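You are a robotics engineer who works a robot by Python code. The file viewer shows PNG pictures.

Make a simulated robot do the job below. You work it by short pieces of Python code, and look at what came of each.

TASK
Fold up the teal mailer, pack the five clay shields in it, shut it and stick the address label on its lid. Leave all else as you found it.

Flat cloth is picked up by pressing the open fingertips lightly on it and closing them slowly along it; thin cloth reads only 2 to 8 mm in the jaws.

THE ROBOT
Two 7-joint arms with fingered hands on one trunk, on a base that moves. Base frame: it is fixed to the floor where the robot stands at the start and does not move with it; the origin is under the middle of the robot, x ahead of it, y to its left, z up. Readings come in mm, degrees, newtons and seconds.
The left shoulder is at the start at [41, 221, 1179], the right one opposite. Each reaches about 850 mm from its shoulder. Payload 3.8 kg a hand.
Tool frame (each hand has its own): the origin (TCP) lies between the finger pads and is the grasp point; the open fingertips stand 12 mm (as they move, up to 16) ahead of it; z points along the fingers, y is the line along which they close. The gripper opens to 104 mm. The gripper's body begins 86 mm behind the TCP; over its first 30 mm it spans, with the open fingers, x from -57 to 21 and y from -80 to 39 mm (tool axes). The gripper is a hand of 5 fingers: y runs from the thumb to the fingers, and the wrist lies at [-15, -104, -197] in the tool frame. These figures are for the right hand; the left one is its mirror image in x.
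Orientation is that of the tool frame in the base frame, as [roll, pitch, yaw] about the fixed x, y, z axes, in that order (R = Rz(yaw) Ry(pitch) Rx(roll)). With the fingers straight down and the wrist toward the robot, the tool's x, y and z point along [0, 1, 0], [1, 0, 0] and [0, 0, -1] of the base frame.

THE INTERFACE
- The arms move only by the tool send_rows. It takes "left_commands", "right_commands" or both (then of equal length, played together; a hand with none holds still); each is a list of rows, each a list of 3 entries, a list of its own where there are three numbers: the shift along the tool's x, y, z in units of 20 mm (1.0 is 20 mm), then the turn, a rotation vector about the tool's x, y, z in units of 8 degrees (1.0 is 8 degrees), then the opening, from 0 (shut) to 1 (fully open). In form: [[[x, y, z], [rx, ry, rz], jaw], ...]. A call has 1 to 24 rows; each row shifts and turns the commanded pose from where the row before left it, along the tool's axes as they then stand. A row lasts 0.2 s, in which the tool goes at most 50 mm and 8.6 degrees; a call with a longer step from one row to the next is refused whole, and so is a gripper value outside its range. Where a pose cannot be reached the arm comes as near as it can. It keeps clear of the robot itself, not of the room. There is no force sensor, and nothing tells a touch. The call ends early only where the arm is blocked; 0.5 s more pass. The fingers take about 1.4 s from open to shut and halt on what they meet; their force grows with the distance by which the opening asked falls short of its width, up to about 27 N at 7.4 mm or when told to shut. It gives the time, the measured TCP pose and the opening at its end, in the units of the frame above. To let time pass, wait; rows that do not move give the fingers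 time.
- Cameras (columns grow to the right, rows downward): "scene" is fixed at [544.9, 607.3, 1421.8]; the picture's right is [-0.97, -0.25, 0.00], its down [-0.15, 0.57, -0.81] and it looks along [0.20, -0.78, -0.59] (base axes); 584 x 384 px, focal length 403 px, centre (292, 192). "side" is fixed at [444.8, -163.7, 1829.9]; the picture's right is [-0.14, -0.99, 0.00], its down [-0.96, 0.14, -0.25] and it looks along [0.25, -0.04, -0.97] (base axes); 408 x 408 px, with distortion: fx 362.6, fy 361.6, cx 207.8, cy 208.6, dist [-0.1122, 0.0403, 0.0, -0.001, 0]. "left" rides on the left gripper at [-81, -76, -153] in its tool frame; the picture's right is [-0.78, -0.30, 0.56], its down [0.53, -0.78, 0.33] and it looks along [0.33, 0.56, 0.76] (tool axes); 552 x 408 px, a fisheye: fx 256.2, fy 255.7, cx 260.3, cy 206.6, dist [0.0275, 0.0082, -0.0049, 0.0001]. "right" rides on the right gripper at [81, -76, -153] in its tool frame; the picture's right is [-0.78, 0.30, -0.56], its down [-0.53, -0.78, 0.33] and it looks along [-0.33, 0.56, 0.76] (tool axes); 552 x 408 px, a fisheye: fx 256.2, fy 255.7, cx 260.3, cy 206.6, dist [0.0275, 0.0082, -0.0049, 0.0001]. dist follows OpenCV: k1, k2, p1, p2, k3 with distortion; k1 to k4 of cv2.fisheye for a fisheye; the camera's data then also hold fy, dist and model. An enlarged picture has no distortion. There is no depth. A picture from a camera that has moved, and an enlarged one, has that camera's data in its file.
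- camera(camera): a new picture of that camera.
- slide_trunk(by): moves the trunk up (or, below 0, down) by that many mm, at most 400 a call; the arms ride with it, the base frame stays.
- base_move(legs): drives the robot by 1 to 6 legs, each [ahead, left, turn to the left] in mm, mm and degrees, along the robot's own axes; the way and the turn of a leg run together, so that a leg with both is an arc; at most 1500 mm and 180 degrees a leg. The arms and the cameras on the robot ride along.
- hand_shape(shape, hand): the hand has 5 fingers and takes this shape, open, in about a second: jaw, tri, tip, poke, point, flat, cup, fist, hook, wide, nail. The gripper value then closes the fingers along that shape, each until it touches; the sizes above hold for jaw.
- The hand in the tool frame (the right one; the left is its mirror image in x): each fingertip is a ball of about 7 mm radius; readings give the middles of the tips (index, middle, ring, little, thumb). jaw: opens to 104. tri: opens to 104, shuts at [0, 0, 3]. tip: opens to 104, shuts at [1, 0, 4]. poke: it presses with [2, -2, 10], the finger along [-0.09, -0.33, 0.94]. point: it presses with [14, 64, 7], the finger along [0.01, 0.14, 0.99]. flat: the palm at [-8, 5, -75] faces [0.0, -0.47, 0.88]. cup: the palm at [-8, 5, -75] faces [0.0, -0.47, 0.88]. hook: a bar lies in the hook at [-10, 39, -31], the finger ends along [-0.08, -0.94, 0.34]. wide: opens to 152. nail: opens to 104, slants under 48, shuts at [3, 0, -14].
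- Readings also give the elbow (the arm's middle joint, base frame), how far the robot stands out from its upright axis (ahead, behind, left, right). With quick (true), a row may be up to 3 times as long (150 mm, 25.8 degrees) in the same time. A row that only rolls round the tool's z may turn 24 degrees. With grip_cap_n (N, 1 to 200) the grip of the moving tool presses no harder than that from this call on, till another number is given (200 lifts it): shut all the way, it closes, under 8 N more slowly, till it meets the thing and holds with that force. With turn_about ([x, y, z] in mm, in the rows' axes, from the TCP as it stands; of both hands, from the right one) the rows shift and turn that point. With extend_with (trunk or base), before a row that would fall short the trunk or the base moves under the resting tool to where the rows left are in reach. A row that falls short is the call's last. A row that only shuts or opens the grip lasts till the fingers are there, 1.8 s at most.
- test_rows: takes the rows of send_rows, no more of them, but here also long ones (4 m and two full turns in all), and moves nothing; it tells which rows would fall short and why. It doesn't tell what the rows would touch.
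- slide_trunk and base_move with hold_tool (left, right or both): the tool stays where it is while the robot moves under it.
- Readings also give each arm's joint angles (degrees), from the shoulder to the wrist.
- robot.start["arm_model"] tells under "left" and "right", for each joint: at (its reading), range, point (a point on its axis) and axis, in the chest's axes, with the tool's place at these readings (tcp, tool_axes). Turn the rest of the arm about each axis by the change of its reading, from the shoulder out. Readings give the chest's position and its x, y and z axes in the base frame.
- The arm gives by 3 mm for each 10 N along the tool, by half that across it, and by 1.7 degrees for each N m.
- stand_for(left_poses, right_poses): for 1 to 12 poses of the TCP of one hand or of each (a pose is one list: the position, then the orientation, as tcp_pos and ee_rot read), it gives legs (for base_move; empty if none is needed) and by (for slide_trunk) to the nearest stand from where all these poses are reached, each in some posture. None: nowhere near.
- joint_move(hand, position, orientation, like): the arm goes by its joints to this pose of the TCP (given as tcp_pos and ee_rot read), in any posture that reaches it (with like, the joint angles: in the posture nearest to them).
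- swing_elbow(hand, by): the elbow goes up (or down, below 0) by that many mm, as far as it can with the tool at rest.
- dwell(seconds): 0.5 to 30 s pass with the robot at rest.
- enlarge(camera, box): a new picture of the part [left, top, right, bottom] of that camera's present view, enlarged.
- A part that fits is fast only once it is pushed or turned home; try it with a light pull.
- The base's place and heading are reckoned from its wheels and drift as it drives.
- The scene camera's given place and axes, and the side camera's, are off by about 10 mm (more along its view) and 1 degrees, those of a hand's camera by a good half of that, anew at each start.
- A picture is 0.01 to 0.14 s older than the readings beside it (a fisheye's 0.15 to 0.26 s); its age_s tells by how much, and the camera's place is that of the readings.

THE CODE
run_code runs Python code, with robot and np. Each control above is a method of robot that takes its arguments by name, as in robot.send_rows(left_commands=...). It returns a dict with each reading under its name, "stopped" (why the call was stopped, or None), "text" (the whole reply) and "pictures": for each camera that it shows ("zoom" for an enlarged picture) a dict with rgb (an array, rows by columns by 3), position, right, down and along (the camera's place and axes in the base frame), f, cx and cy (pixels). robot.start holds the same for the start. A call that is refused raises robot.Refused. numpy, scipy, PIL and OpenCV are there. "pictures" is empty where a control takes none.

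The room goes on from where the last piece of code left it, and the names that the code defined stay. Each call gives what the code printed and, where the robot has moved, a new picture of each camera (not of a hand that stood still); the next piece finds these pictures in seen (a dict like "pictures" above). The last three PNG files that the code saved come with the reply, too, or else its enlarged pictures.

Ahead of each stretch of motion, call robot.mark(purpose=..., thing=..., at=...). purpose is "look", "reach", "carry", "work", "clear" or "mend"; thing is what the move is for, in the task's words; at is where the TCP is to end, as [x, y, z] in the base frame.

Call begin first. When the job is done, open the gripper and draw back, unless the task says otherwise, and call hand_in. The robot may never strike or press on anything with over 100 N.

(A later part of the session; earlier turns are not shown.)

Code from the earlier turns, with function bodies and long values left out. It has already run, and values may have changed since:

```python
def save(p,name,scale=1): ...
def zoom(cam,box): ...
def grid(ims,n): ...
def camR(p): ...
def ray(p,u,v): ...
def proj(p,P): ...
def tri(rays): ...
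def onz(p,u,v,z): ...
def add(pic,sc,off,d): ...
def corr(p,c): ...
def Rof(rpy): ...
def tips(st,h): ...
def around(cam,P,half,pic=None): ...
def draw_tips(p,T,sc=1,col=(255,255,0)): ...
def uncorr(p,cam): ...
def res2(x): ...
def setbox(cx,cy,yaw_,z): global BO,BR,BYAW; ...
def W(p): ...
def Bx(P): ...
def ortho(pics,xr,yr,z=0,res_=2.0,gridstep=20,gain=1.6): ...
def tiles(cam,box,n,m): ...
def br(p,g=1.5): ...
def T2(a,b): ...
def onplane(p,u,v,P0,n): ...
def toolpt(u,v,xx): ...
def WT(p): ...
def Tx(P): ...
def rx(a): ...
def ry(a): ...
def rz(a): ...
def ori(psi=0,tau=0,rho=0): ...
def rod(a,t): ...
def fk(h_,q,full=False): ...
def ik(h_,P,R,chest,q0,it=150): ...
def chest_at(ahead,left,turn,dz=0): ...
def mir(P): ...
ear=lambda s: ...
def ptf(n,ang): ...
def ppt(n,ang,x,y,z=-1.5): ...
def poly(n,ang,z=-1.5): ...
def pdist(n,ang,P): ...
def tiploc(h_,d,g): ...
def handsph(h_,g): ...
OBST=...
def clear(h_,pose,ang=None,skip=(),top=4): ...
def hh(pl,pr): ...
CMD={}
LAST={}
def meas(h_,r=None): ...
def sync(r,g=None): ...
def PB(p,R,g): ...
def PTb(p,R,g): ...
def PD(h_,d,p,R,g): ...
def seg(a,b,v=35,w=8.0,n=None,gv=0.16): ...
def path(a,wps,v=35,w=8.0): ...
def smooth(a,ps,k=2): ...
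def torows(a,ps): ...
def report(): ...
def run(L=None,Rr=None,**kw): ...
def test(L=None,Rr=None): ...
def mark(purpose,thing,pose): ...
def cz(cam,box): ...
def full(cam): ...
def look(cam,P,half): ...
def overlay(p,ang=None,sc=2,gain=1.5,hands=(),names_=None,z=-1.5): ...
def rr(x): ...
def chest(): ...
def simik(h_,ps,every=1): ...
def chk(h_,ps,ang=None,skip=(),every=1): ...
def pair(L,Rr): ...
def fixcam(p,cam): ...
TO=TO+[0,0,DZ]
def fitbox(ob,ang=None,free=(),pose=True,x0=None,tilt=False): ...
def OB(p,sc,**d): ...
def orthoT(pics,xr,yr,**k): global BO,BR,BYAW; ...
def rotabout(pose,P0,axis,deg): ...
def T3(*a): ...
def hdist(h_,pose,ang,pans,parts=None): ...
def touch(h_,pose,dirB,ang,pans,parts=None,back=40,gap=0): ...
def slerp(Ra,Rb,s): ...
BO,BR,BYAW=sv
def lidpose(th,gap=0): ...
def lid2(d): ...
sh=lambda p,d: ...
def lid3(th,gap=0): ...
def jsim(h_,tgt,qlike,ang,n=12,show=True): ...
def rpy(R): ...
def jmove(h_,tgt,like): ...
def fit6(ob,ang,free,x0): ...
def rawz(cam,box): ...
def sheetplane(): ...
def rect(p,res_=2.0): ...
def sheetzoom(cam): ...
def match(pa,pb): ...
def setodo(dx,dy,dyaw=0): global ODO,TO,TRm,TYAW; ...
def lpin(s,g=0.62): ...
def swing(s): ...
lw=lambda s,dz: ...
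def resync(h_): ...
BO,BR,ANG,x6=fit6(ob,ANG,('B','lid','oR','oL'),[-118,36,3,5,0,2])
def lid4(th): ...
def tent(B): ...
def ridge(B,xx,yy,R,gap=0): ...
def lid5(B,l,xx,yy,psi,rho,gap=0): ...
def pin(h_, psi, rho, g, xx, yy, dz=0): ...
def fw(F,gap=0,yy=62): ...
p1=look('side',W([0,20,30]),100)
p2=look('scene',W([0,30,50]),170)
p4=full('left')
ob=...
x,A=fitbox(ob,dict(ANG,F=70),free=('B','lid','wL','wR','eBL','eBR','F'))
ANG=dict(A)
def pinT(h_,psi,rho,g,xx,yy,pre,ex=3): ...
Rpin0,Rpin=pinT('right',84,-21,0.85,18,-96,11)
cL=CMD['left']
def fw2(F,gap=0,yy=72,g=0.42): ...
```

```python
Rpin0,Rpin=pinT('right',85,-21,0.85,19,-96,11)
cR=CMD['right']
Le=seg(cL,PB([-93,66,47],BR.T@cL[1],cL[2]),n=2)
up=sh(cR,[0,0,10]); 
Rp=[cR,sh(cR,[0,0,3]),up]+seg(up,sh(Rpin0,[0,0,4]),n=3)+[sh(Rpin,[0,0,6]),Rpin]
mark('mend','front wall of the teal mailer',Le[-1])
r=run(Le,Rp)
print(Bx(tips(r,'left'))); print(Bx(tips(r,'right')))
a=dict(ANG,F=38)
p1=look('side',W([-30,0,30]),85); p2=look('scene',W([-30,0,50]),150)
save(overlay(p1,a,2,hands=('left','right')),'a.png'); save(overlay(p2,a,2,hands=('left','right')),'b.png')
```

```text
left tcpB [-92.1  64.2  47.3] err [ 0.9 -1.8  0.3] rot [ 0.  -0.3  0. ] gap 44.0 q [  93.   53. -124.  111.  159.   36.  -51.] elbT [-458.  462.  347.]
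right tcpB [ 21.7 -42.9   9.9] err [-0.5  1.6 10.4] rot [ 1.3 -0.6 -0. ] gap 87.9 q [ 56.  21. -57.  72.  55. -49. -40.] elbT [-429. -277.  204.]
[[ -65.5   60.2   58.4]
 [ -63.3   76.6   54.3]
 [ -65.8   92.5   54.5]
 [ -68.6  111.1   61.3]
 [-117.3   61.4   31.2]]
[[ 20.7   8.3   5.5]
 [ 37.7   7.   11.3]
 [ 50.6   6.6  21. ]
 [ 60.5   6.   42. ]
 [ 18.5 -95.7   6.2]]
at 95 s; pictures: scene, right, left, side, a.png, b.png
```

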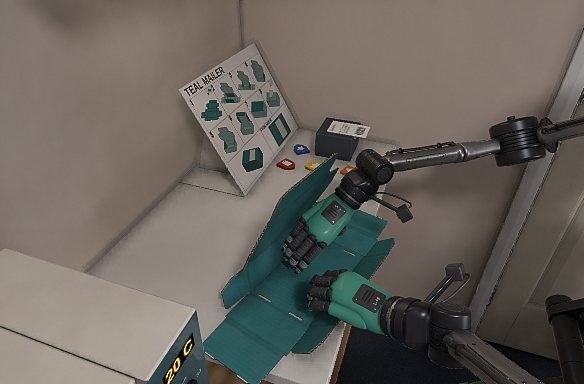

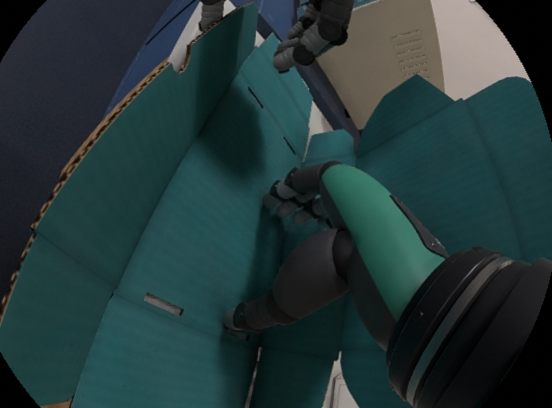

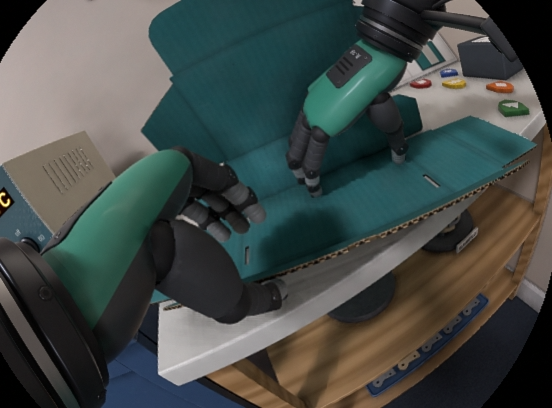

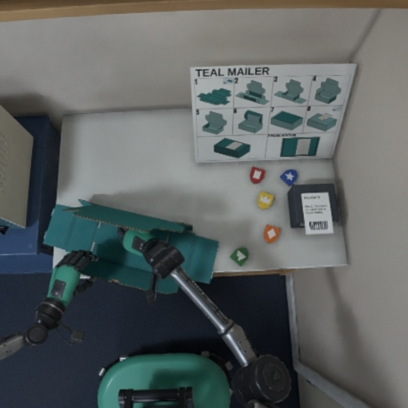

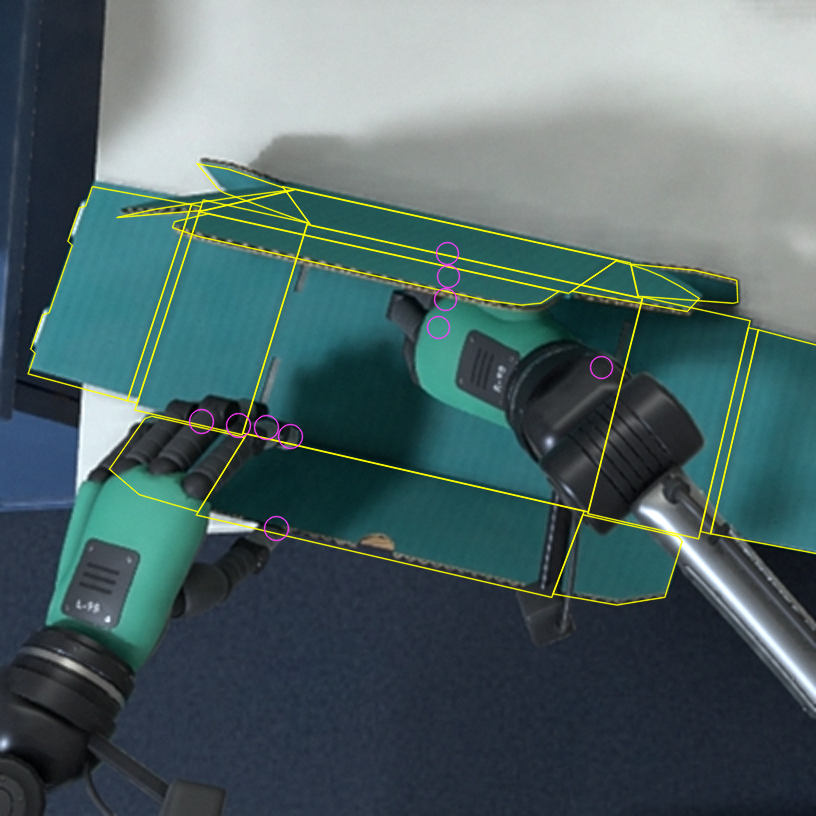

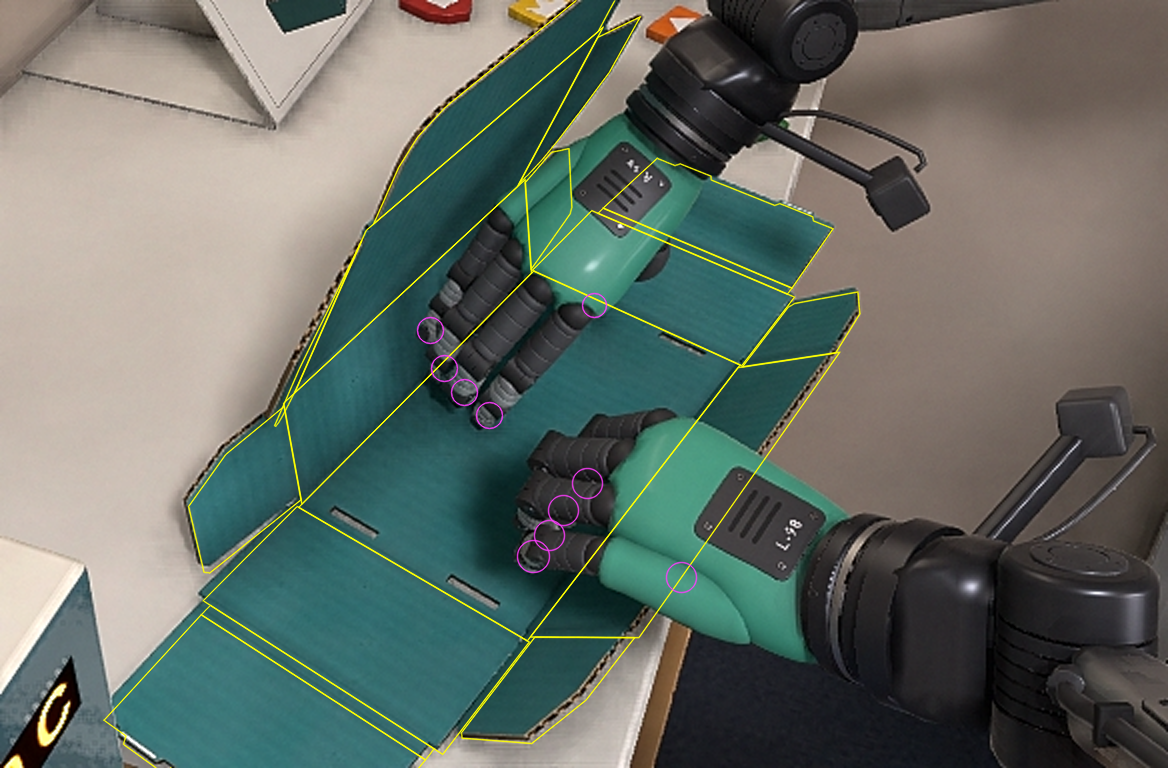

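```python
Rl=BR.T@cL[1]
def fw3(F,rr=59,yy=66,g=0.42,df=7):
    a=dict(ANG,F=F); n=ptf('F',a)[0][:,2]
    p=touch('left',PD('left','th',ppt('F',a,-67-rr+4,yy,-12),Rl,g),n,a,['F'],('th',),back=30)
    k=max(0,n@Rl[:,1]); return (p[0]+cL[1][:,1]*df*k,p[1],p[2])
L=[fw3(F) for F in (48,60,73,86,100)]
for p in L: print(np.round(Bx(p[0])))
mark('work','front wall of the teal mailer',L[-1])
r=run(L)
print(Bx(tips(r,'left'))); print(Bx(tips(r,'right')))
a=dict(ANG,F=100)
p1=look('side',W([-30,0,30]),85); p2=look('scene',W([-30,0,50]),150)
save(overlay(p1,a,2,hands=('left','right')),'a.png'); save(overlay(p2,a,2,hands=('left','right')),'b.png')
```

```text
[-83.  69.  50.]
[-72.  69.  61.]
[-60.  69.  68.]
[-49.  69.  72.]
[-36.  69.  73.]
left tcpB [-36.1  67.6  73. ] err [ 0.  -1.6  0.3] rot [ 0.  -0.1 -0. ] gap 44.7 q [ 104.   43. -131.  102.  164.   32.  -43.] elbT [-419.  425.  387.]
right tcpB [ 23.2 -43.6  10.1] err [ 1.   0.9 10.6] rot [ 1.3 -0.7 -0.4] gap 89.3 q [ 56.  21. -58.  72.  55. -49. -39.] elbT [-425. -278.  208.]
[[ -9.5  63.6  84. ]
 [ -7.3  80.   79.9]
 [ -8.5  96.   80.4]
 [-12.5 114.5  87. ]
 [-63.3  65.9  55.2]]
[[ 22.7   8.7   4.6]
 [ 39.6   6.2  11.5]
 [ 52.4   5.7  21.2]
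 [ 62.4   5.1  42.3]
 [ 20.4 -95.8   6.2]]
at 96 s; pictures: scene, left, side, a.png, b.png
```

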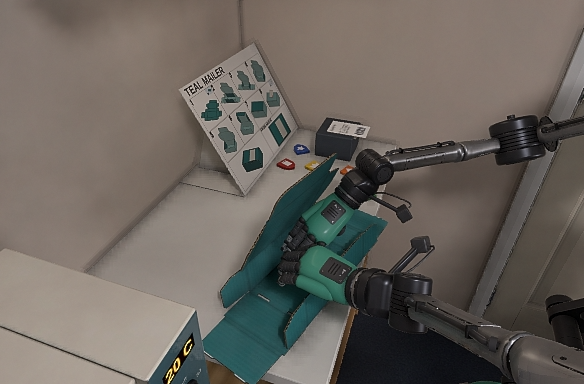

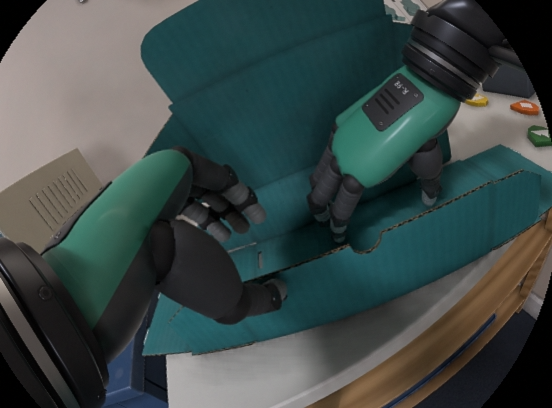

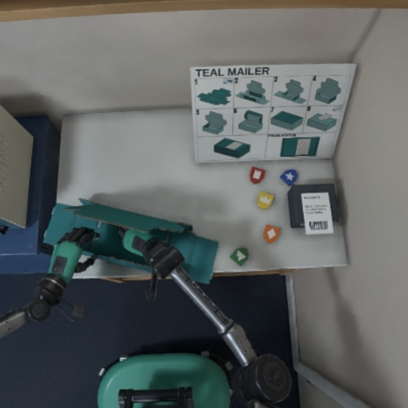

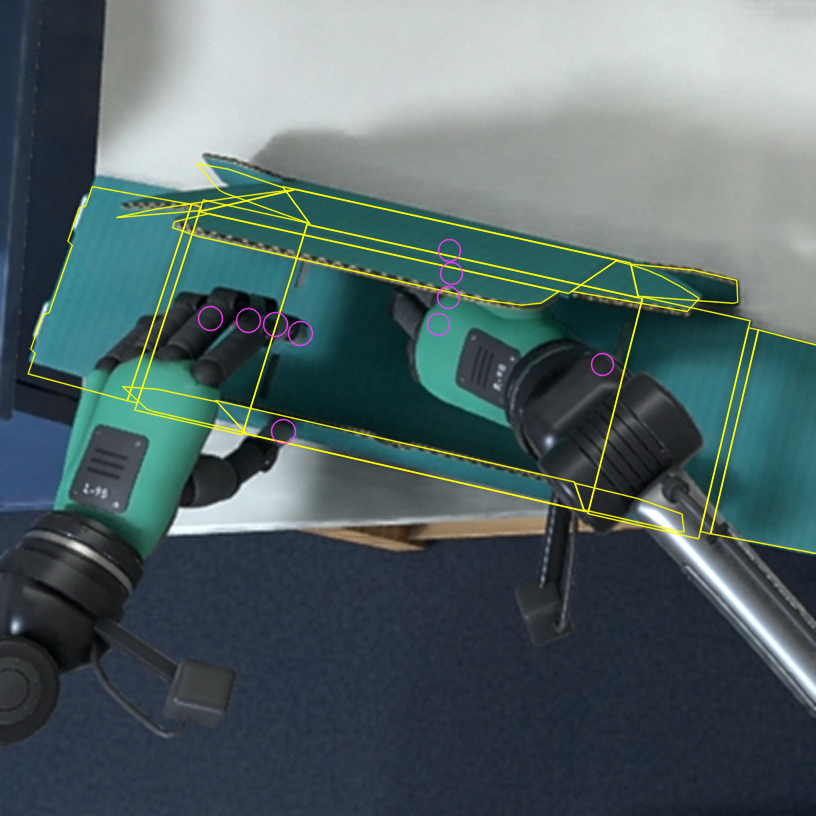

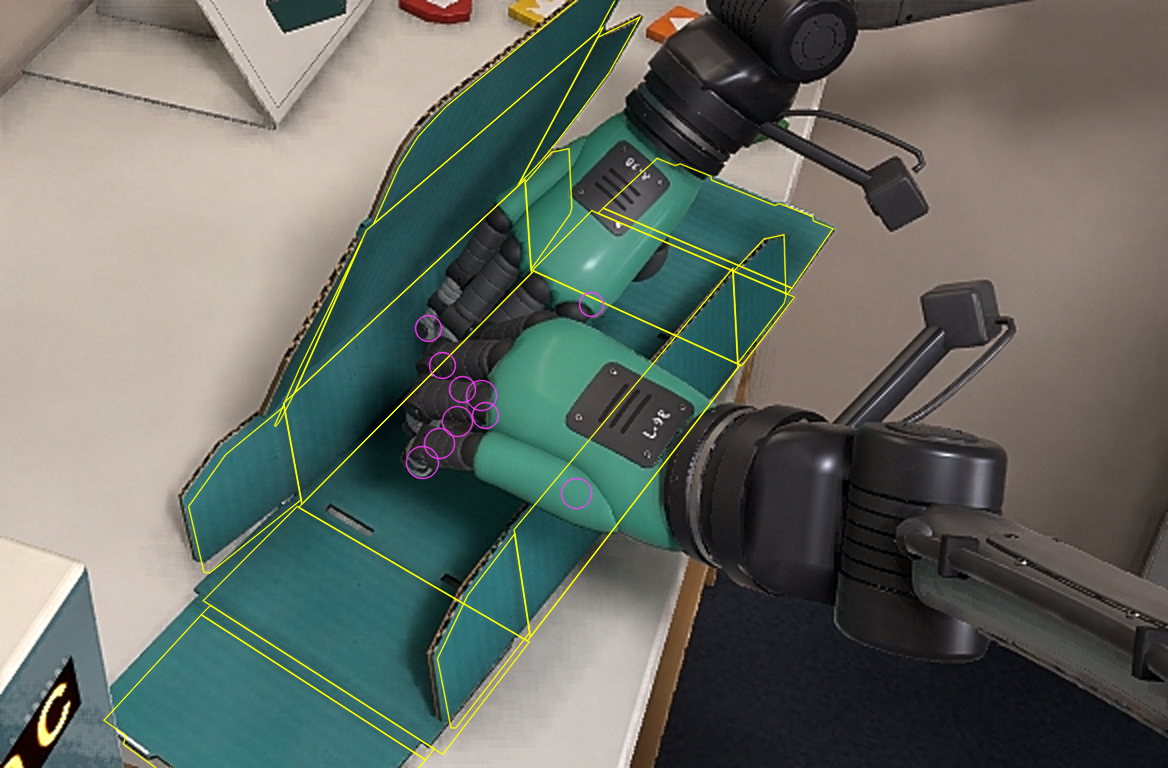

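```python
o=W([1.5,0,0]); setbox(o[0],o[1],BYAW-0.7,TO[2])
L=[fw3(F,df=1) for F in (112,124,134,141)]
test(L)
mark('work','front wall of the teal mailer',L[-1])
r=run(L)
print(Bx(tips(r,'left'))); print(Bx(tips(r,'right')))
a=dict(ANG,F=141)
p1=look('side',W([-30,0,30]),85); p2=look('scene',W([-30,0,50]),150)
save(overlay(p1,a,2,hands=('left','right')),'a.png'); save(overlay(p2,a,2,hands=('left','right')),'b.png')
```

```text
left 4 every row is in reach
left fingertips at the last pose, as now bent (base frame): [[684.0, 79.0, 871.0], [691.0, 94.0, 867.0], [697.0, 110.0, 867.0], [699.0, 128.0, 874.0], [636.0, 99.0, 843.0]]
left tcpB [-4.1 69.2 58.9] err [0.5 0.4 3.1] rot [-0.1 -0.   0.3] gap 42.6 q [  99.   38. -128.   92.  162.   28.  -40.] elbT [-410.  405.  369.]
right tcpB [ 22.2 -43.3   9.8] err [ 1.   0.9 10.3] rot [ 1.3 -0.6 -0.6] gap 85.7 q [ 56.  21. -58.  72.  55. -48. -39.] elbT [-425. -278.  208.]
[[ 22.5  65.4  69.9]
 [ 24.6  81.8  65.7]
 [ 23.4  97.7  66.2]
 [ 19.2 116.2  72.7]
 [-27.6  65.1  42.9]]
[[ 21.8   8.6   6. ]
 [ 38.2   6.6  11.2]
 [ 51.    6.2  20.9]
 [ 61.    5.7  41.9]
 [ 19.9 -95.5   5.9]]
at 98 s; pictures: scene, left, side, a.png, b.png
```

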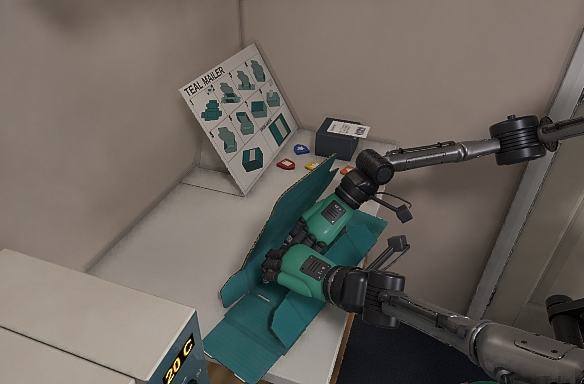

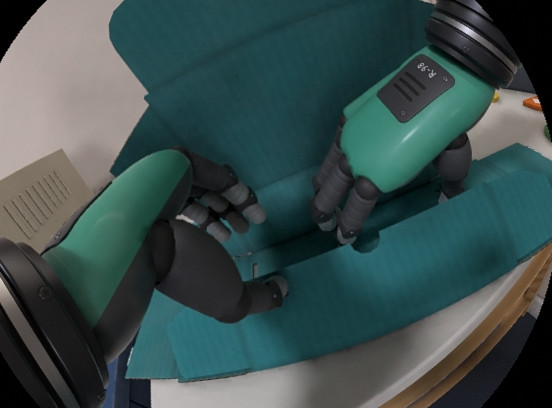

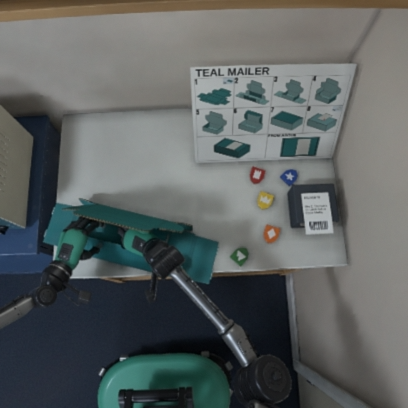

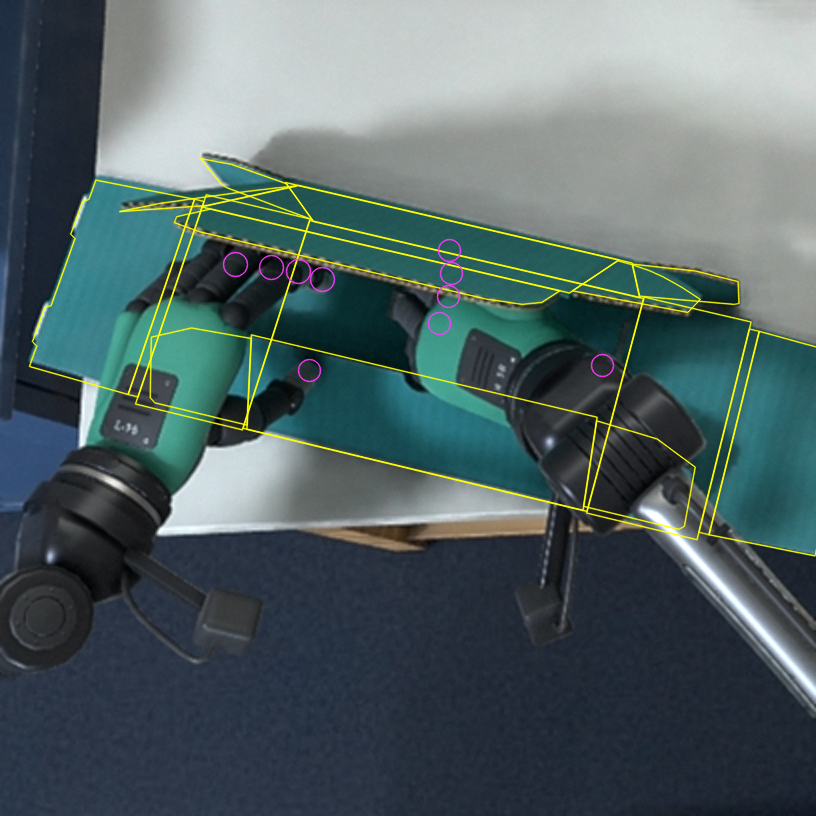

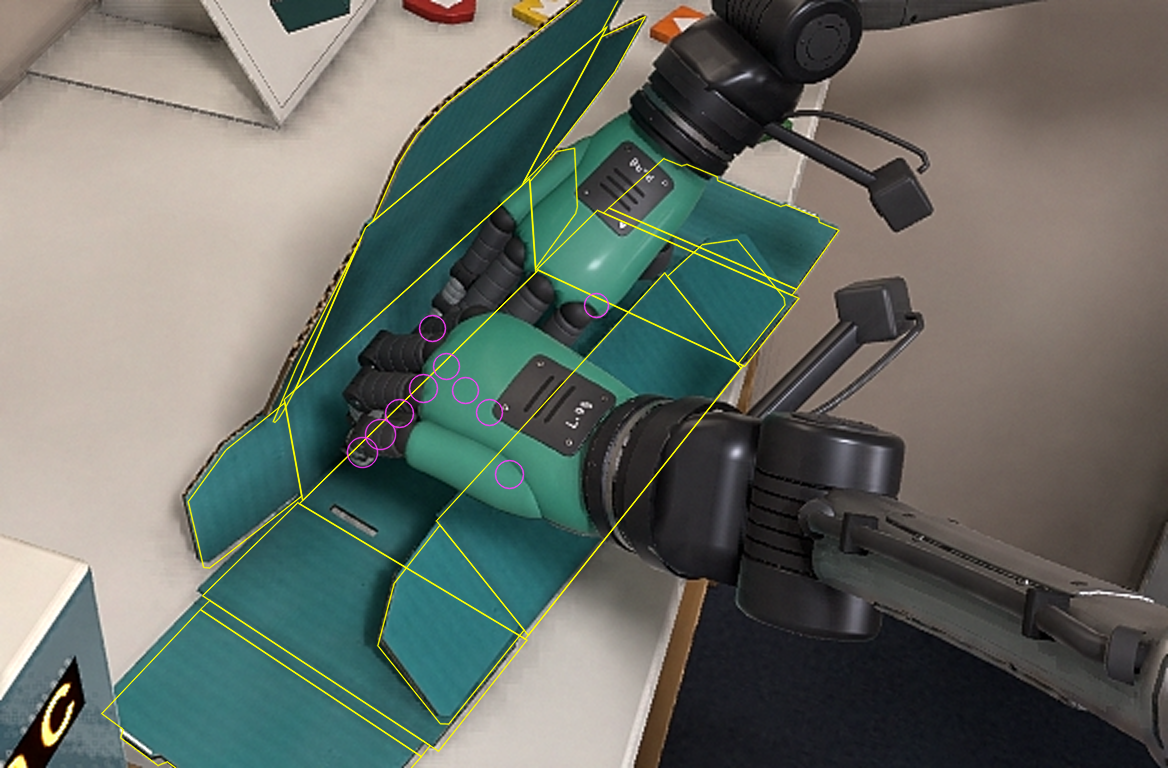

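```python
ANG['F']=80
def earpose(h_,e,th,dig,R,g,base,rr=44,zz=47,parts=None,gap=0):
    s=1 if e[2]=='L' else -1; sx=1 if e[1]=='B' else -1
    a=dict(base); a[e]=th; n=ptf(e,a)[0][:,2]
    P=ppt(e,a,sx*(67+zz+1.5),s*(106+rr),-12); P[2]=zz
    n=n*[1,1,0]; n/=np.linalg.norm(n)
    return touch(h_,PD(h_,dig,P,R,g),n,a,[e],parts or ((dig,) if dig=='th' else ('ix','md','rg','lt')),back=30,gap=gap),a
for psi,rho,g in ((0,68,0.45),(15,68,0.45),(-12,68,0.5),(0,76,0.45)):
    print('--',psi,rho,g)
    for th in (-8,20,50,90,120,140):
        p,a=earpose('right','eBR',th,'th',ori(psi,0,rho),g,dict(ANG,B=88),zz=46)
        print(th,np.round(Bx(p[0]+p[1]@tiploc('right','th',g))),np.round(Bx(p[0]+p[1]@tiploc('right','ix',g))),clear('right',p,a,top=4))
```

```text
-- 0 68 0.45
-8 [  88. -148.   46.] [ 149. -145.   51.] [(0.0, 'eBR', 'th2'), (7.2, 'table', 'lt1'), (37.5, 'B', 'th2'), (38.0, 'wR', 'th2')]
20 [  62. -150.   46.] [ 123. -147.   51.] [(0.0, 'eBR', 'th2'), (7.2, 'table', 'lt1'), (33.1, 'wR', 'th2'), (36.3, 'B', 'th2')]
50 [  40. -141.   46.] [ 102. -138.   51.] [(0.0, 'eBR', 'th2'), (7.2, 'table', 'lt1'), (27.4, 'oR', 'lt2'), (29.6, 'iR', 'lt0')]
90 [  25. -114.   46.] [  86. -112.   51.] [(-0.0, 'eBR', 'th2'), (7.2, 'table', 'lt1'), (9.5, 'B', 'ix2'), (12.4, 'oR', 'lt1')]
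120 [ 26. -91.  46.] [ 88. -89.  51.] [(0.0, 'eBR', 'th2'), (7.2, 'table', 'lt1'), (10.2, 'B', 'ix2'), (13.7, 'oR', 'lt1')]
140 [ 34. -78.  46.] [ 95. -75.  51.] [(0.0, 'eBR', 'th2'), (7.2, 'table', 'lt1'), (12.7, 'wR', 'th0'), (17.8, 'B', 'ix2')]
-- 15 68 0.45
-8 [  84. -148.   46.] [ 142. -130.   51.] [(0.0, 'eBR', 'th2'), (7.2, 'table', 'lt1'), (36.4, 'B', 'th2'), (36.5, 'wR', 'th2')]
20 [  62. -150.   46.] [ 120. -132.   51.] [(0.0, 'eBR', 'th2'), (7.2, 'table', 'lt1'), (33.1, 'wR', 'th2'), (36.3, 'B', 'th2')]
50 [  40. -141.   46.] [  99. -122.   51.] [(0.0, 'eBR', 'th2'), (7.2, 'table', 'lt1'), (25.6, 'B', 'ix2'), (30.7, 'wR', 'ix2')]
90 [  25. -114.   46.] [ 83. -96.  51.] [(-0.0, 'eBR', 'th2'), (5.8, 'B', 'ix2'), (7.2, 'table', 'lt1'), (10.9, 'lid', 'ix2')]
120 [ 26. -91.  46.] [ 85. -73.  51.] [(0.0, 'eBR', 'th2'), (7.2, 'table', 'lt1'), (7.4, 'B', 'ix2'), (12.1, 'lid', 'ix2')]
140 [ 34. -78.  46.] [ 92. -59.  51.] [(0.0, 'eBR', 'th2'), (1.4, 'wR', 'th0'), (7.2, 'table', 'lt1'), (14.6, 'B', 'th1')]
-- -12 68 0.5
-8 [  92. -147.   46.] [ 157. -158.   51.] [(0.0, 'eBR', 'th1'), (7.3, 'table', 'lt1'), (38.8, 'B', 'th2'), (39.8, 'wR', 'th2')]
20 [  62. -150.   46.] [ 127. -161.   51.] [(0.0, 'eBR', 'th2'), (7.3, 'table', 'lt1'), (33.1, 'wR', 'th2'), (33.3, 'iR', 'palm')]
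50 [  40. -141.   46.] [ 106. -152.   51.] [(0.0, 'eBR', 'th2'), (7.3, 'table', 'lt1'), (20.8, 'iR', 'lt0'), (26.9, 'oR', 'lt2')]
90 [  25. -114.   46.] [  90. -126.   51.] [(-0.0, 'eBR', 'th2'), (7.3, 'table', 'lt1'), (7.8, 'oR', 'lt1'), (10.2, 'iR', 'lt1')]
120 [ 26. -91.  46.] [  92. -102.   51.] [(0.0, 'eBR', 'th2'), (7.3, 'table', 'lt1'), (8.6, 'oR', 'lt1'), (13.1, 'sR', 'lt0')]
140 [ 34. -78.  46.] [ 99. -89.  51.] [(0.0, 'eBR', 'th2'), (7.3, 'table', 'lt1'), (12.7, 'oR', 'lt0'), (14.4, 'wR', 'palm')]
-- 0 76 0.45
-8 [  89. -148.   46.] [ 150. -145.   52.] [(0.1, 'eBR', 'th1'), (1.1, 'table', 'lt1'), (33.7, 'iR', 'palm'), (37.7, 'B', 'th2')]
20 [  62. -150.   46.] [ 123. -148.   52.] [(0.0, 'eBR', 'th2'), (1.1, 'table', 'lt1'), (24.5, 'iR', 'palm'), (33.1, 'wR', 'th2')]
50 [  40. -141.   46.] [ 102. -139.   52.] [(0.0, 'eBR', 'th2'), (1.1, 'table', 'lt1'), (15.9, 'iR', 'palm'), (24.4, 'oR', 'lt1')]
90 [  25. -114.   46.] [  86. -112.   52.] [(-0.0, 'eBR', 'th2'), (1.1, 'table', 'lt1'), (7.2, 'oR', 'lt0'), (9.7, 'B', 'ix2')]
120 [ 26. -91.  46.] [ 88. -89.  52.] [(0.0, 'eBR', 'th2'), (1.1, 'table', 'lt1'), (8.5, 'oR', 'lt0'), (10.2, 'B', 'ix2')]
140 [ 34. -78.  46.] [ 95. -76.  52.] [(0.0, 'eBR', 'th2'), (1.1, 'table', 'lt1'), (13.6, 'oR', 'palm'), (14.3, 'sR', 'palm')]
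at 98 s; pictures: none, as the robot has not moved
```

```python
OBST['green']=([-160,-295,-3],[-105,-240,8]); OBST['orange']=([-98,-392,-3],[-46,-340,8])
def pinT(h_,psi,rho,g,xx,yy,pre,ex=3):
    P=pin(h_,psi,rho,g,xx,yy); th=P[0]+P[1]@tiploc(h_,'th',g); ax=np.cross([0,0,1.],P[1][:,1]); ax/=np.linalg.norm(ax)
    Q=rotabout(P,th,ax,np.degrees(ex/(15+103*g))); return P,sh(Q,[0,0,-(pre-ex/2)])
qn=np.array([55,24,-56,74,73,-52,-67.])
for psi,rho,g,xx,yy in ((-80,15,0.8,-12,120),(-70,15,0.8,-25,118),(-60,12,0.8,-35,112),(-80,20,0.65,-8,97),(-65,15,0.65,-28,97)):
    P,Q=pinT('left',psi,rho,g,xx,yy,9)
    q,e1,e2,pts=ik('left',P[0],P[1],chest(),qn)
    print(psi,rho,g,xx,np.round(Bx(P[0]+P[1]@tiploc('left','ix',g))),clear('left',P,dict(ANG,B=90),skip=('base','oL','table'),top=3),np.round(q),round(e1),np.round(Tx(pts[3])),
      'roll',round(min(hdist('left',P,dict(ANG,oR=90,sR=s,iR=s),['iR']) for s in (30,45,55,65))))
print(robot.start['arm_model']['left']['slides'])
```

```text
-80 15 0.8 -12 [-1. 23.  7.] [(7.7, 'wL', 'wrist'), (9.6, 'lid', 'palm'), (15.7, 'B', 'lt1')] [ 64.  17. -50.  46.  85. -68. -91.] 0 [-404.  308.  238.] roll 46
-70 15 0.8 -25 [ 2. 25.  7.] [(12.0, 'lid', 'lt0'), (15.1, 'B', 'lt1'), (18.9, 'wL', 'palm')] [ 60.  22. -50.  58.  81. -62. -75.] 0 [-420.  332.  224.] roll 46
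-60 12 0.8 -35 [ 8. 25.  7.] [(9.3, 'lid', 'lt0'), (11.4, 'B', 'lt1'), (19.9, 'wL', 'palm')] [ 59.  24. -52.  62.  76. -58. -60.] 0 [-424.  339.  222.] roll 47
-80 20 0.65 -8 [-0. 15.  7.] [(14.2, 'lid', 'lt0'), (18.3, 'B', 'lt1'), (20.3, 'wL', 'palm')] [ 60.  19. -49.  54.  84. -63. -89.] 0 [-416.  319.  223.] roll 34
-65 15 0.65 -28 [ 1. 20.  7.] [(13.3, 'lid', 'lt0'), (17.7, 'B', 'lt1'), (21.6, 'F', 'th0')] [ 58.  24. -52.  63.  77. -58. -66.] 0 [-427.  339.  218.] roll 37
[False, False, False, False, False, False, False]
at 98 s; pictures: none, as the robot has not moved
```

```python
Lpin0,Lpin=pinT('left',-66,17,0.68,-28,96,9)
cL=CMD['left']; cR=CMD['right']
Le=[fw3(F,df=0) for F in (130,116,100,84)]; Le+=[sh(Le[-1],[-18,4,14]),sh(Le[-1],[-30,10,42])]
chk('left',Le[3:],ANG)
Lab=sh(Lpin0,[-38,22,82])
print(clear('left',Lab,ANG))
# predicted joints at the end of the ease
q=np.array(LAST['r']['left_joint angles']); q_e=ik('left',Le[-1][0],Le[-1][1],chest(),q,it=15)[0]; print(np.round(q_e))
q1=ik('left',Lab[0],Lab[1],chest(),qn,it=60)[0]; print(np.round(q1)); cp,cRm=chest()
for s in np.linspace(0,1,9):
    p,R=fk('left',q_e+(q1-q_e)*s); P=(cp+cRm@p,cRm@R,0.5); print(round(s,2),np.round(Bx(P[0])),clear('left',P,ANG,top=3))
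Ld=path(Lab,[(sh(Lpin0,[-14,6,40]),35),(sh(Lpin0,[0,0,4]),25)]); chk('left',Ld,ANG,skip=('base',))
```

```text
0 [-56.  69.  68.] [(-3.9, 'F', 'th2'), (25.6, 'eFL', 'th1'), (47.2, 'base', 'th2')]
1 [-74.  73.  82.] [(12.1, 'F', 'th2'), (33.3, 'eFL', 'rg2'), (62.3, 'table', 'th2')]
2 [-86.  79. 110.] [(35.7, 'F', 'th2'), (46.6, 'eFL', 'th2'), (77.7, 'wL', 'rg1')]
[(21.6, 'F', 'th2'), (21.7, 'eFL', 'th2'), (34.1, 'lid', 'lt0'), (34.9, 'tk', 'lt0')]
[ 116.   50. -141.  115.  163.   33.  -43.]
[ 60.  37. -52.  84.  80. -63. -57.]
0.0 [-86.  78. 112.] [(37.3, 'F', 'th2'), (48.3, 'eFL', 'th2'), (74.0, 'wL', 'rg1')]
0.12 [-73.  12. 131.] [(42.6, 'F', 'th2'), (56.7, 'tk', 'rg0'), (57.1, 'lid', 'rg1')]
0.25 [-70. -37. 146.] [(43.9, 'tk', 'rg0'), (46.3, 'lid', 'rg1'), (54.1, 'F', 'th2')]
0.38 [-69. -65. 156.] [(38.8, 'tk', 'rg0'), (45.5, 'lid', 'lt2'), (58.8, 'wR', 'rg2')]
0.5 [-65. -74. 159.] [(32.2, 'tk', 'lt1'), (42.5, 'lid', 'lt2'), (51.4, 'wR', 'rg2')]
0.62 [-57. -62. 154.] [(26.2, 'tk', 'lt1'), (35.6, 'lid', 'lt2'), (46.7, 'wR', 'rg2')]
0.75 [-48. -31. 142.] [(21.7, 'tk', 'lt1'), (25.8, 'lid', 'lt2'), (52.0, 'wR', 'rg1')]
0.88 [-43.  17. 122.] [(22.9, 'tk', 'lt0'), (23.2, 'lid', 'lt1'), (46.7, 'F', 'th2')]
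1.0 [-50.  78.  93.] [(21.3, 'F', 'th2'), (23.1, 'eFL', 'th2'), (35.7, 'lid', 'lt0')]
0 [-38.  70.  72.] [(16.3, 'F', 'th2'), (16.4, 'eFL', 'th2'), (30.2, 'lid', 'lt0')]
1 [-26.  62.  51.] [(20.8, 'F', 'th1'), (22.6, 'eFL', 'th1'), (26.3, 'lid', 'lt0')]
2 [-19.  59.  33.] [(20.4, 'F', 'th1'), (23.4, 'oL', 'th2'), (25.0, 'eFL', 'th1')]
3 [-12.  56.  15.] [(7.0, 'table', 'ix2'), (9.2, 'oL', 'th2'), (20.8, 'F', 'th0')]
at 98 s; pictures: none, as the robot has not moved
```

```python
Lall=Le+smooth(Le[-1],path(Le[-1],[(Lab,30),(sh(Lpin0,[-14,6,40]),30)]),1)+path(sh(Lpin0,[-14,6,40]),[(sh(Lpin0,[0,0,4]),25)])
simik('left',Lall,1); test(Lall); chk('left',Lall[5:],ANG,skip=('base',),every=2)
```

```text
0 [  98.   40. -126.   94.  163.   27.  -44.] 0 0 elb [-417.  413.  366.] wr [-235.  214.  178.]
1 [ 100.   42. -128.   98.  163.   29.  -45.] 1 0 elb [-422.  421.  373.] wr [-247.  217.  184.]
2 [ 100.   45. -128.  102.  163.   30.  -46.] 1 1 elb [-431.  432.  374.] wr [-261.  221.  186.]
3 [  99.   48. -126.  105.  163.   31.  -50.] 1 1 elb [-442.  444.  367.] wr [-276.  226.  185.]
4 [ 103.   51. -130.  110.  163.   32.  -50.] 2 1 elb [-453.  456.  382.] wr [-292.  234.  199.]
5 [ 116.   51. -140.  115.  163.   33.  -44.] 3 2 elb [-460.  457.  421.] wr [-302.  243.  227.]
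6 [ 116.   50. -140.  113.  163.   26.  -48.] 0 0 elb [-459.  456.  423.] wr [-289.  250.  231.]
7 [ 120.   47. -143.  110.  157.   21.  -44.] 0 0 elb [-452.  446.  437.] wr [-275.  255.  236.]
8 [ 121.   45. -145.  107.  148.   15.  -39.] 0 0 elb [-447.  436.  447.] wr [-261.  258.  241.]
9 [ 121.   43. -145.  104.  137.   10.  -33.] 0 0 elb [-442.  431.  449.] wr [-246.  260.  247.]
10 [ 119.   44. -141.  101.  115.    3.  -18.] 0 0 elb [-441.  431.  441.] wr [-231.  260.  253.]
11 [ 80.  54. -89.  97.  87. -26. -20.] 0 0 elb [-467.  462.  323.] wr [-217.  258.  259.]
12 [ 71.  51. -75.  94.  88. -36. -32.] 0 0 elb [-465.  451.  294.] wr [-202.  255.  265.]
13 [ 67.  47. -67.  90.  87. -45. -41.] 0 0 elb [-459.  438.  277.] wr [-188.  250.  271.]
14 [ 65.  43. -62.  87.  86. -52. -49.] 0 0 elb [-451.  423.  266.] wr [-175.  243.  277.]
15 [ 64.  39. -60.  83.  84. -57. -55.] 0 0 elb [-442.  408.  259.] wr [-163.  234.  276.]
16 [ 63.  35. -58.  79.  82. -58. -58.] 0 0 elb [-436.  391.  249.] wr [-153.  224.  262.]
17 [ 61.  31. -57.  74.  80. -57. -60.] 0 0 elb [-431.  373.  238.] wr [-144.  213.  241.]
18 [ 60.  28. -56.  70.  79. -57. -63.] 0 0 elb [-430.  360.  229.] wr [-138.  208.  223.]
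19 [ 59.  25. -55.  66.  78. -56. -66.] 0 0 elb [-428.  347.  222.] wr [-132.  203.  205.]
left 20 every row is in reach
left fingertips at the last pose, as now bent (base frame): [[646.0, 55.0, 814.0], [662.0, 56.0, 819.0], [676.0, 55.0, 827.0], [688.0, 55.0, 843.0], [648.0, 113.0, 815.0]]
0 [-86.  79. 110.] [(35.7, 'F', 'th2'), (46.6, 'eFL', 'th2'), (77.7, 'wL', 'rg1')]
2 [-79.  79. 107.] [(29.3, 'F', 'th2'), (37.0, 'eFL', 'th2'), (64.5, 'wL', 'rg1')]
4 [-72.  79. 103.] [(22.7, 'F', 'th2'), (27.3, 'eFL', 'th2'), (55.1, 'wL', 'rg0')]
6 [-64.  79. 100.] [(16.6, 'F', 'th2'), (19.3, 'eFL', 'th2'), (46.9, 'wL', 'lt1')]
8 [-57.  79.  96.] [(14.6, 'F', 'th2'), (16.8, 'eFL', 'th2'), (39.8, 'lid', 'lt1')]
10 [-48.  76.  88.] [(16.7, 'F', 'th2'), (17.1, 'eFL', 'th2'), (33.5, 'lid', 'lt0')]
12 [-26.  62.  51.] [(20.8, 'F', 'th1'), (22.6, 'eFL', 'th1'), (26.3, 'lid', 'lt0')]
14 [-12.  56.  15.] [(7.0, 'table', 'ix2'), (9.2, 'oL', 'th2'), (20.8, 'F', 'th0')]
at 98 s; pictures: scene, side
```

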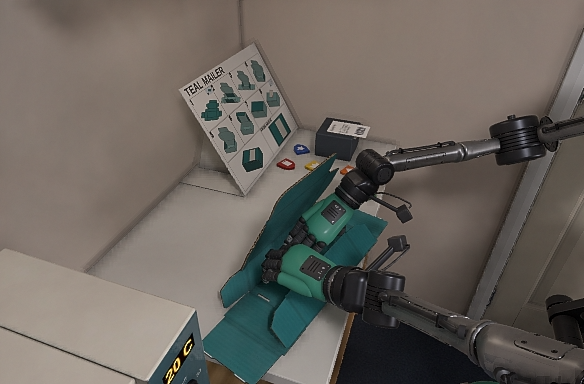

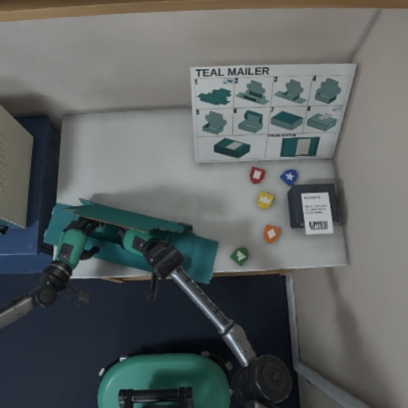

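```python
Re=ori(-3,0,66); gE=0.45
def eb(th,g=gE,gap=0,B=88): return earpose('right','eBR',th,'th',Re,g,dict(ANG,B=B),zz=46,gap=gap)
e0=eb(-8,gap=7,B=84)[0]
Rw=[(sh(Rpin0,[-8,-12,20]),30),(PB([-10,-150,46],ori(68,0,-8),0.7),45),(PB([28,-218,56],ori(32,0,34),0.55),45),(sh(e0,[2,-48,4]),40),(e0,30)]
Rp=[cR]*3+[sh(Rpin0,[0,0,4])]+smooth(sh(Rpin0,[0,0,4]),path(sh(Rpin0,[0,0,4]),Rw),1)
print(len(Rp),len(Lall))
chk('right',Rp[4:],ANG,skip=('base',),every=2); simik('right',Rp,4); pair(Lall,Rp); test(None,Rp)
EB=[eb(t) for t in (-8,12,32,52,72,92,110,126,140)]
simik('right',Rp+[p for p,a in EB],100)
```

```text
23 20
0 [ 13. -61.  28.] [(5.9, 'lid', 'lt0'), (13.2, 'B', 'lt2'), (15.8, 'wR', 'palm')]
2 [  -2. -119.   41.] [(4.8, 'wR', 'lt0'), (5.9, 'lid', 'lt0'), (19.3, 'B', 'lt2')]
4 [  -5. -160.   47.] [(-5.7, 'wR', 'lt0'), (19.9, 'eBR', 'lt2'), (25.7, 'lid', 'rg0')]
6 [   6. -179.   50.] [(-1.1, 'wR', 'md0'), (11.4, 'eBR', 'rg1'), (38.4, 'iR', 'th2')]
8 [  17. -199.   53.] [(13.9, 'wR', 'ix0'), (16.4, 'eBR', 'md1'), (37.4, 'iR', 'rg2')]
10 [  31. -215.   55.] [(26.1, 'eBR', 'ix2'), (35.1, 'iR', 'rg2'), (36.5, 'table', 'rg2')]
12 [  63. -212.   54.] [(22.0, 'eBR', 'ix2'), (32.3, 'table', 'rg2'), (44.2, 'iR', 'th2')]
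14 [  98. -205.   53.] [(23.8, 'table', 'lt2'), (35.4, 'eBR', 'th2'), (43.0, 'iR', 'th2')]
16 [ 128. -193.   51.] [(13.8, 'table', 'lt1'), (19.2, 'eBR', 'th2'), (45.6, 'green', 'palm')]
18 [ 131. -151.   47.] [(6.3, 'eBR', 'th1'), (8.9, 'table', 'lt1'), (40.1, 'green', 'wrist')]
0 [ 57.  20. -59.  69.  56. -49. -40.] 0 0 elb [-427. -274.  209.] wr [-159.  -84.  189.]
4 [ 57.  25. -58.  78.  57. -51. -35.] 0 0 elb [-434. -301.  214.] wr [-172. -102.  216.]
8 [ 53.  41. -53.  90.  64. -57. -12.] 0 0 elb [-473. -373.  228.] wr [-196. -196.  242.]
12 [ 48.  43. -42.  82.  80. -55.  -4.] 0 0 elb [-492. -385.  220.] wr [-179. -282.  225.]
16 [ 39.  35. -24.  71.  84. -52.   4.] 0 0 elb [-503. -358.  183.] wr [-174. -335.  180.]
20 [ 37.  20.  -9.  59.  81. -40.   8.] 0 0 elb [-491. -294.  153.] wr [-165. -323.  121.]
22 [ 39.  16. -12.  57.  78. -35.  11.] 0 0 elb [-481. -274.  153.] wr [-154. -280.  114.]
hands 0 (43.0, 'ix2', 'md0')
right 23 every row is in reach
right fingertips at the last pose, as now bent (base frame): [[756.0, -176.0, 856.0], [753.0, -181.0, 840.0], [749.0, -191.0, 827.0], [741.0, -210.0, 819.0], [660.0, -136.0, 850.0]]
0 [ 57.  20. -59.  69.  56. -49. -40.] 0 0 elb [-427. -274.  209.] wr [-159.  -84.  189.]
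31 [ 33.  22. -30.  75.  61. -22.  43.] 0 0 elb [-511. -295.  139.] wr [-198. -196.  114.]
at 98 s; pictures: scene, side
```

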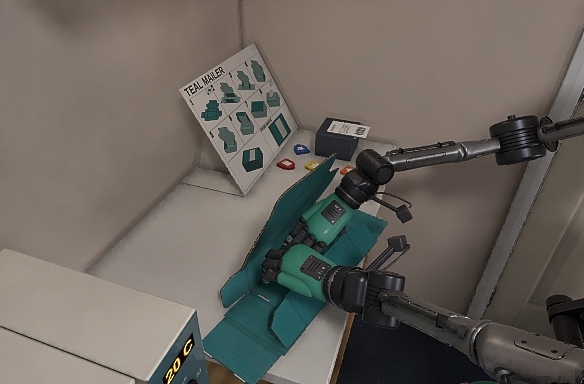

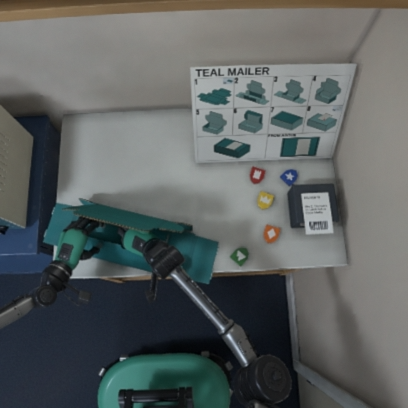

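```python
def qg(h_,ps):
    g=CMD[h_][2]; out=[]; gs=[p[2] for p in ps]
    for i,p in enumerate(ps):
        if abs(p[2]-g)>=0.04: 
            j=i
            while j+1<len(ps) and abs(gs[j+1]-gs[j])>1e-6 and (gs[j+1]-gs[j])*(p[2]-g)>0: j+=1
            g=gs[j] if abs(gs[j]-p[2])<0.04 else p[2]
        out.append((p[0],p[1],g))
    return out
_run=run
def run(L=None,Rr=None,**kw): return _run(qg('left',L) if L else None,qg('right',Rr) if Rr else None,**kw)
Rw=[(sh(Rpin0,[-12,-12,20]),30),(PB([-21,-158,42],ori(70,0,-12),0.7),45),(PB([20,-226,54],ori(32,0,34),0.55),45),(sh(e0,[2,-48,4]),40),(e0,30)]
Rp=[cR]*3+[sh(Rpin0,[0,0,4])]+smooth(sh(Rpin0,[0,0,4]),path(sh(Rpin0,[0,0,4]),Rw),1)
print(sorted(clear('right',p,ANG,skip=('base',),top=1) for p in Rp[4:])[:3])
L=Lall+[sh(Lpin,[0,0,5]),Lpin]
print([round(p[2],2) for p in qg('left',L)])
mark('reach','back right ear of the teal mailer',e0)
r=run(L,Rp)
print(Bx(tips(r,'left'))); print(Bx(tips(r,'right')))
p1=look('side',W([0,-40,30]),85); p2=look('scene',W([0,-20,50]),150)
save(overlay(p1,ANG,2,hands=('left','right')),'a.png'); save(overlay(p2,ANG,2,hands=('left','right')),'b.png')
```

```text
[[(6.3, 'eBR', 'th1')], [(9.3, 'wR', 'lt0')], [(9.7, 'lid', 'lt0')]]
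[0.42, 0.42, 0.42, 0.42, 0.42, 0.42, 0.42, np.float64(0.47), np.float64(0.47), np.float64(0.52), np.float64(0.52), np.float64(0.58), np.float64(0.58), np.float64(0.63), np.float64(0.63), np.float64(0.68), np.float64(0.68), np.float64(0.68), np.float64(0.68), np.float64(0.68), np.float64(0.68), np.float64(0.68)]
left tcpB [-7.8 55.4 11.2] err [ 3.8 -0.9  9.7] rot [-1.5 -0.9 -0.1] gap 69.9 q [  91.   28. -114.   65.  131.  -30.  -75.] elbT [-381.  358.  341.]
right tcpB [ 128.8 -150.2   46.6] err [-1.8  0.4 -0.5] rot [-0.1 -0.3  0. ] gap 46.1 q [ 40.  23. -24.  58.  89. -29.  12.] elbT [-477. -301.  163.]
[[  4.6  15.7   6.4]
 [ 19.   21.8  11.7]
 [ 33.3  26.6  20.3]
 [ 42.3  32.6  35.6]
 [-24.6  95.1   7.2]]
[[ 159.2 -146.3   51. ]
 [ 159.4 -152.    34.9]
 [ 159.6 -163.    20.7]
 [ 161.3 -180.4   11.7]
 [  98.4 -145.8   45.6]]
at 104 s; pictures: scene, right, left, side, a.png, b.png
```

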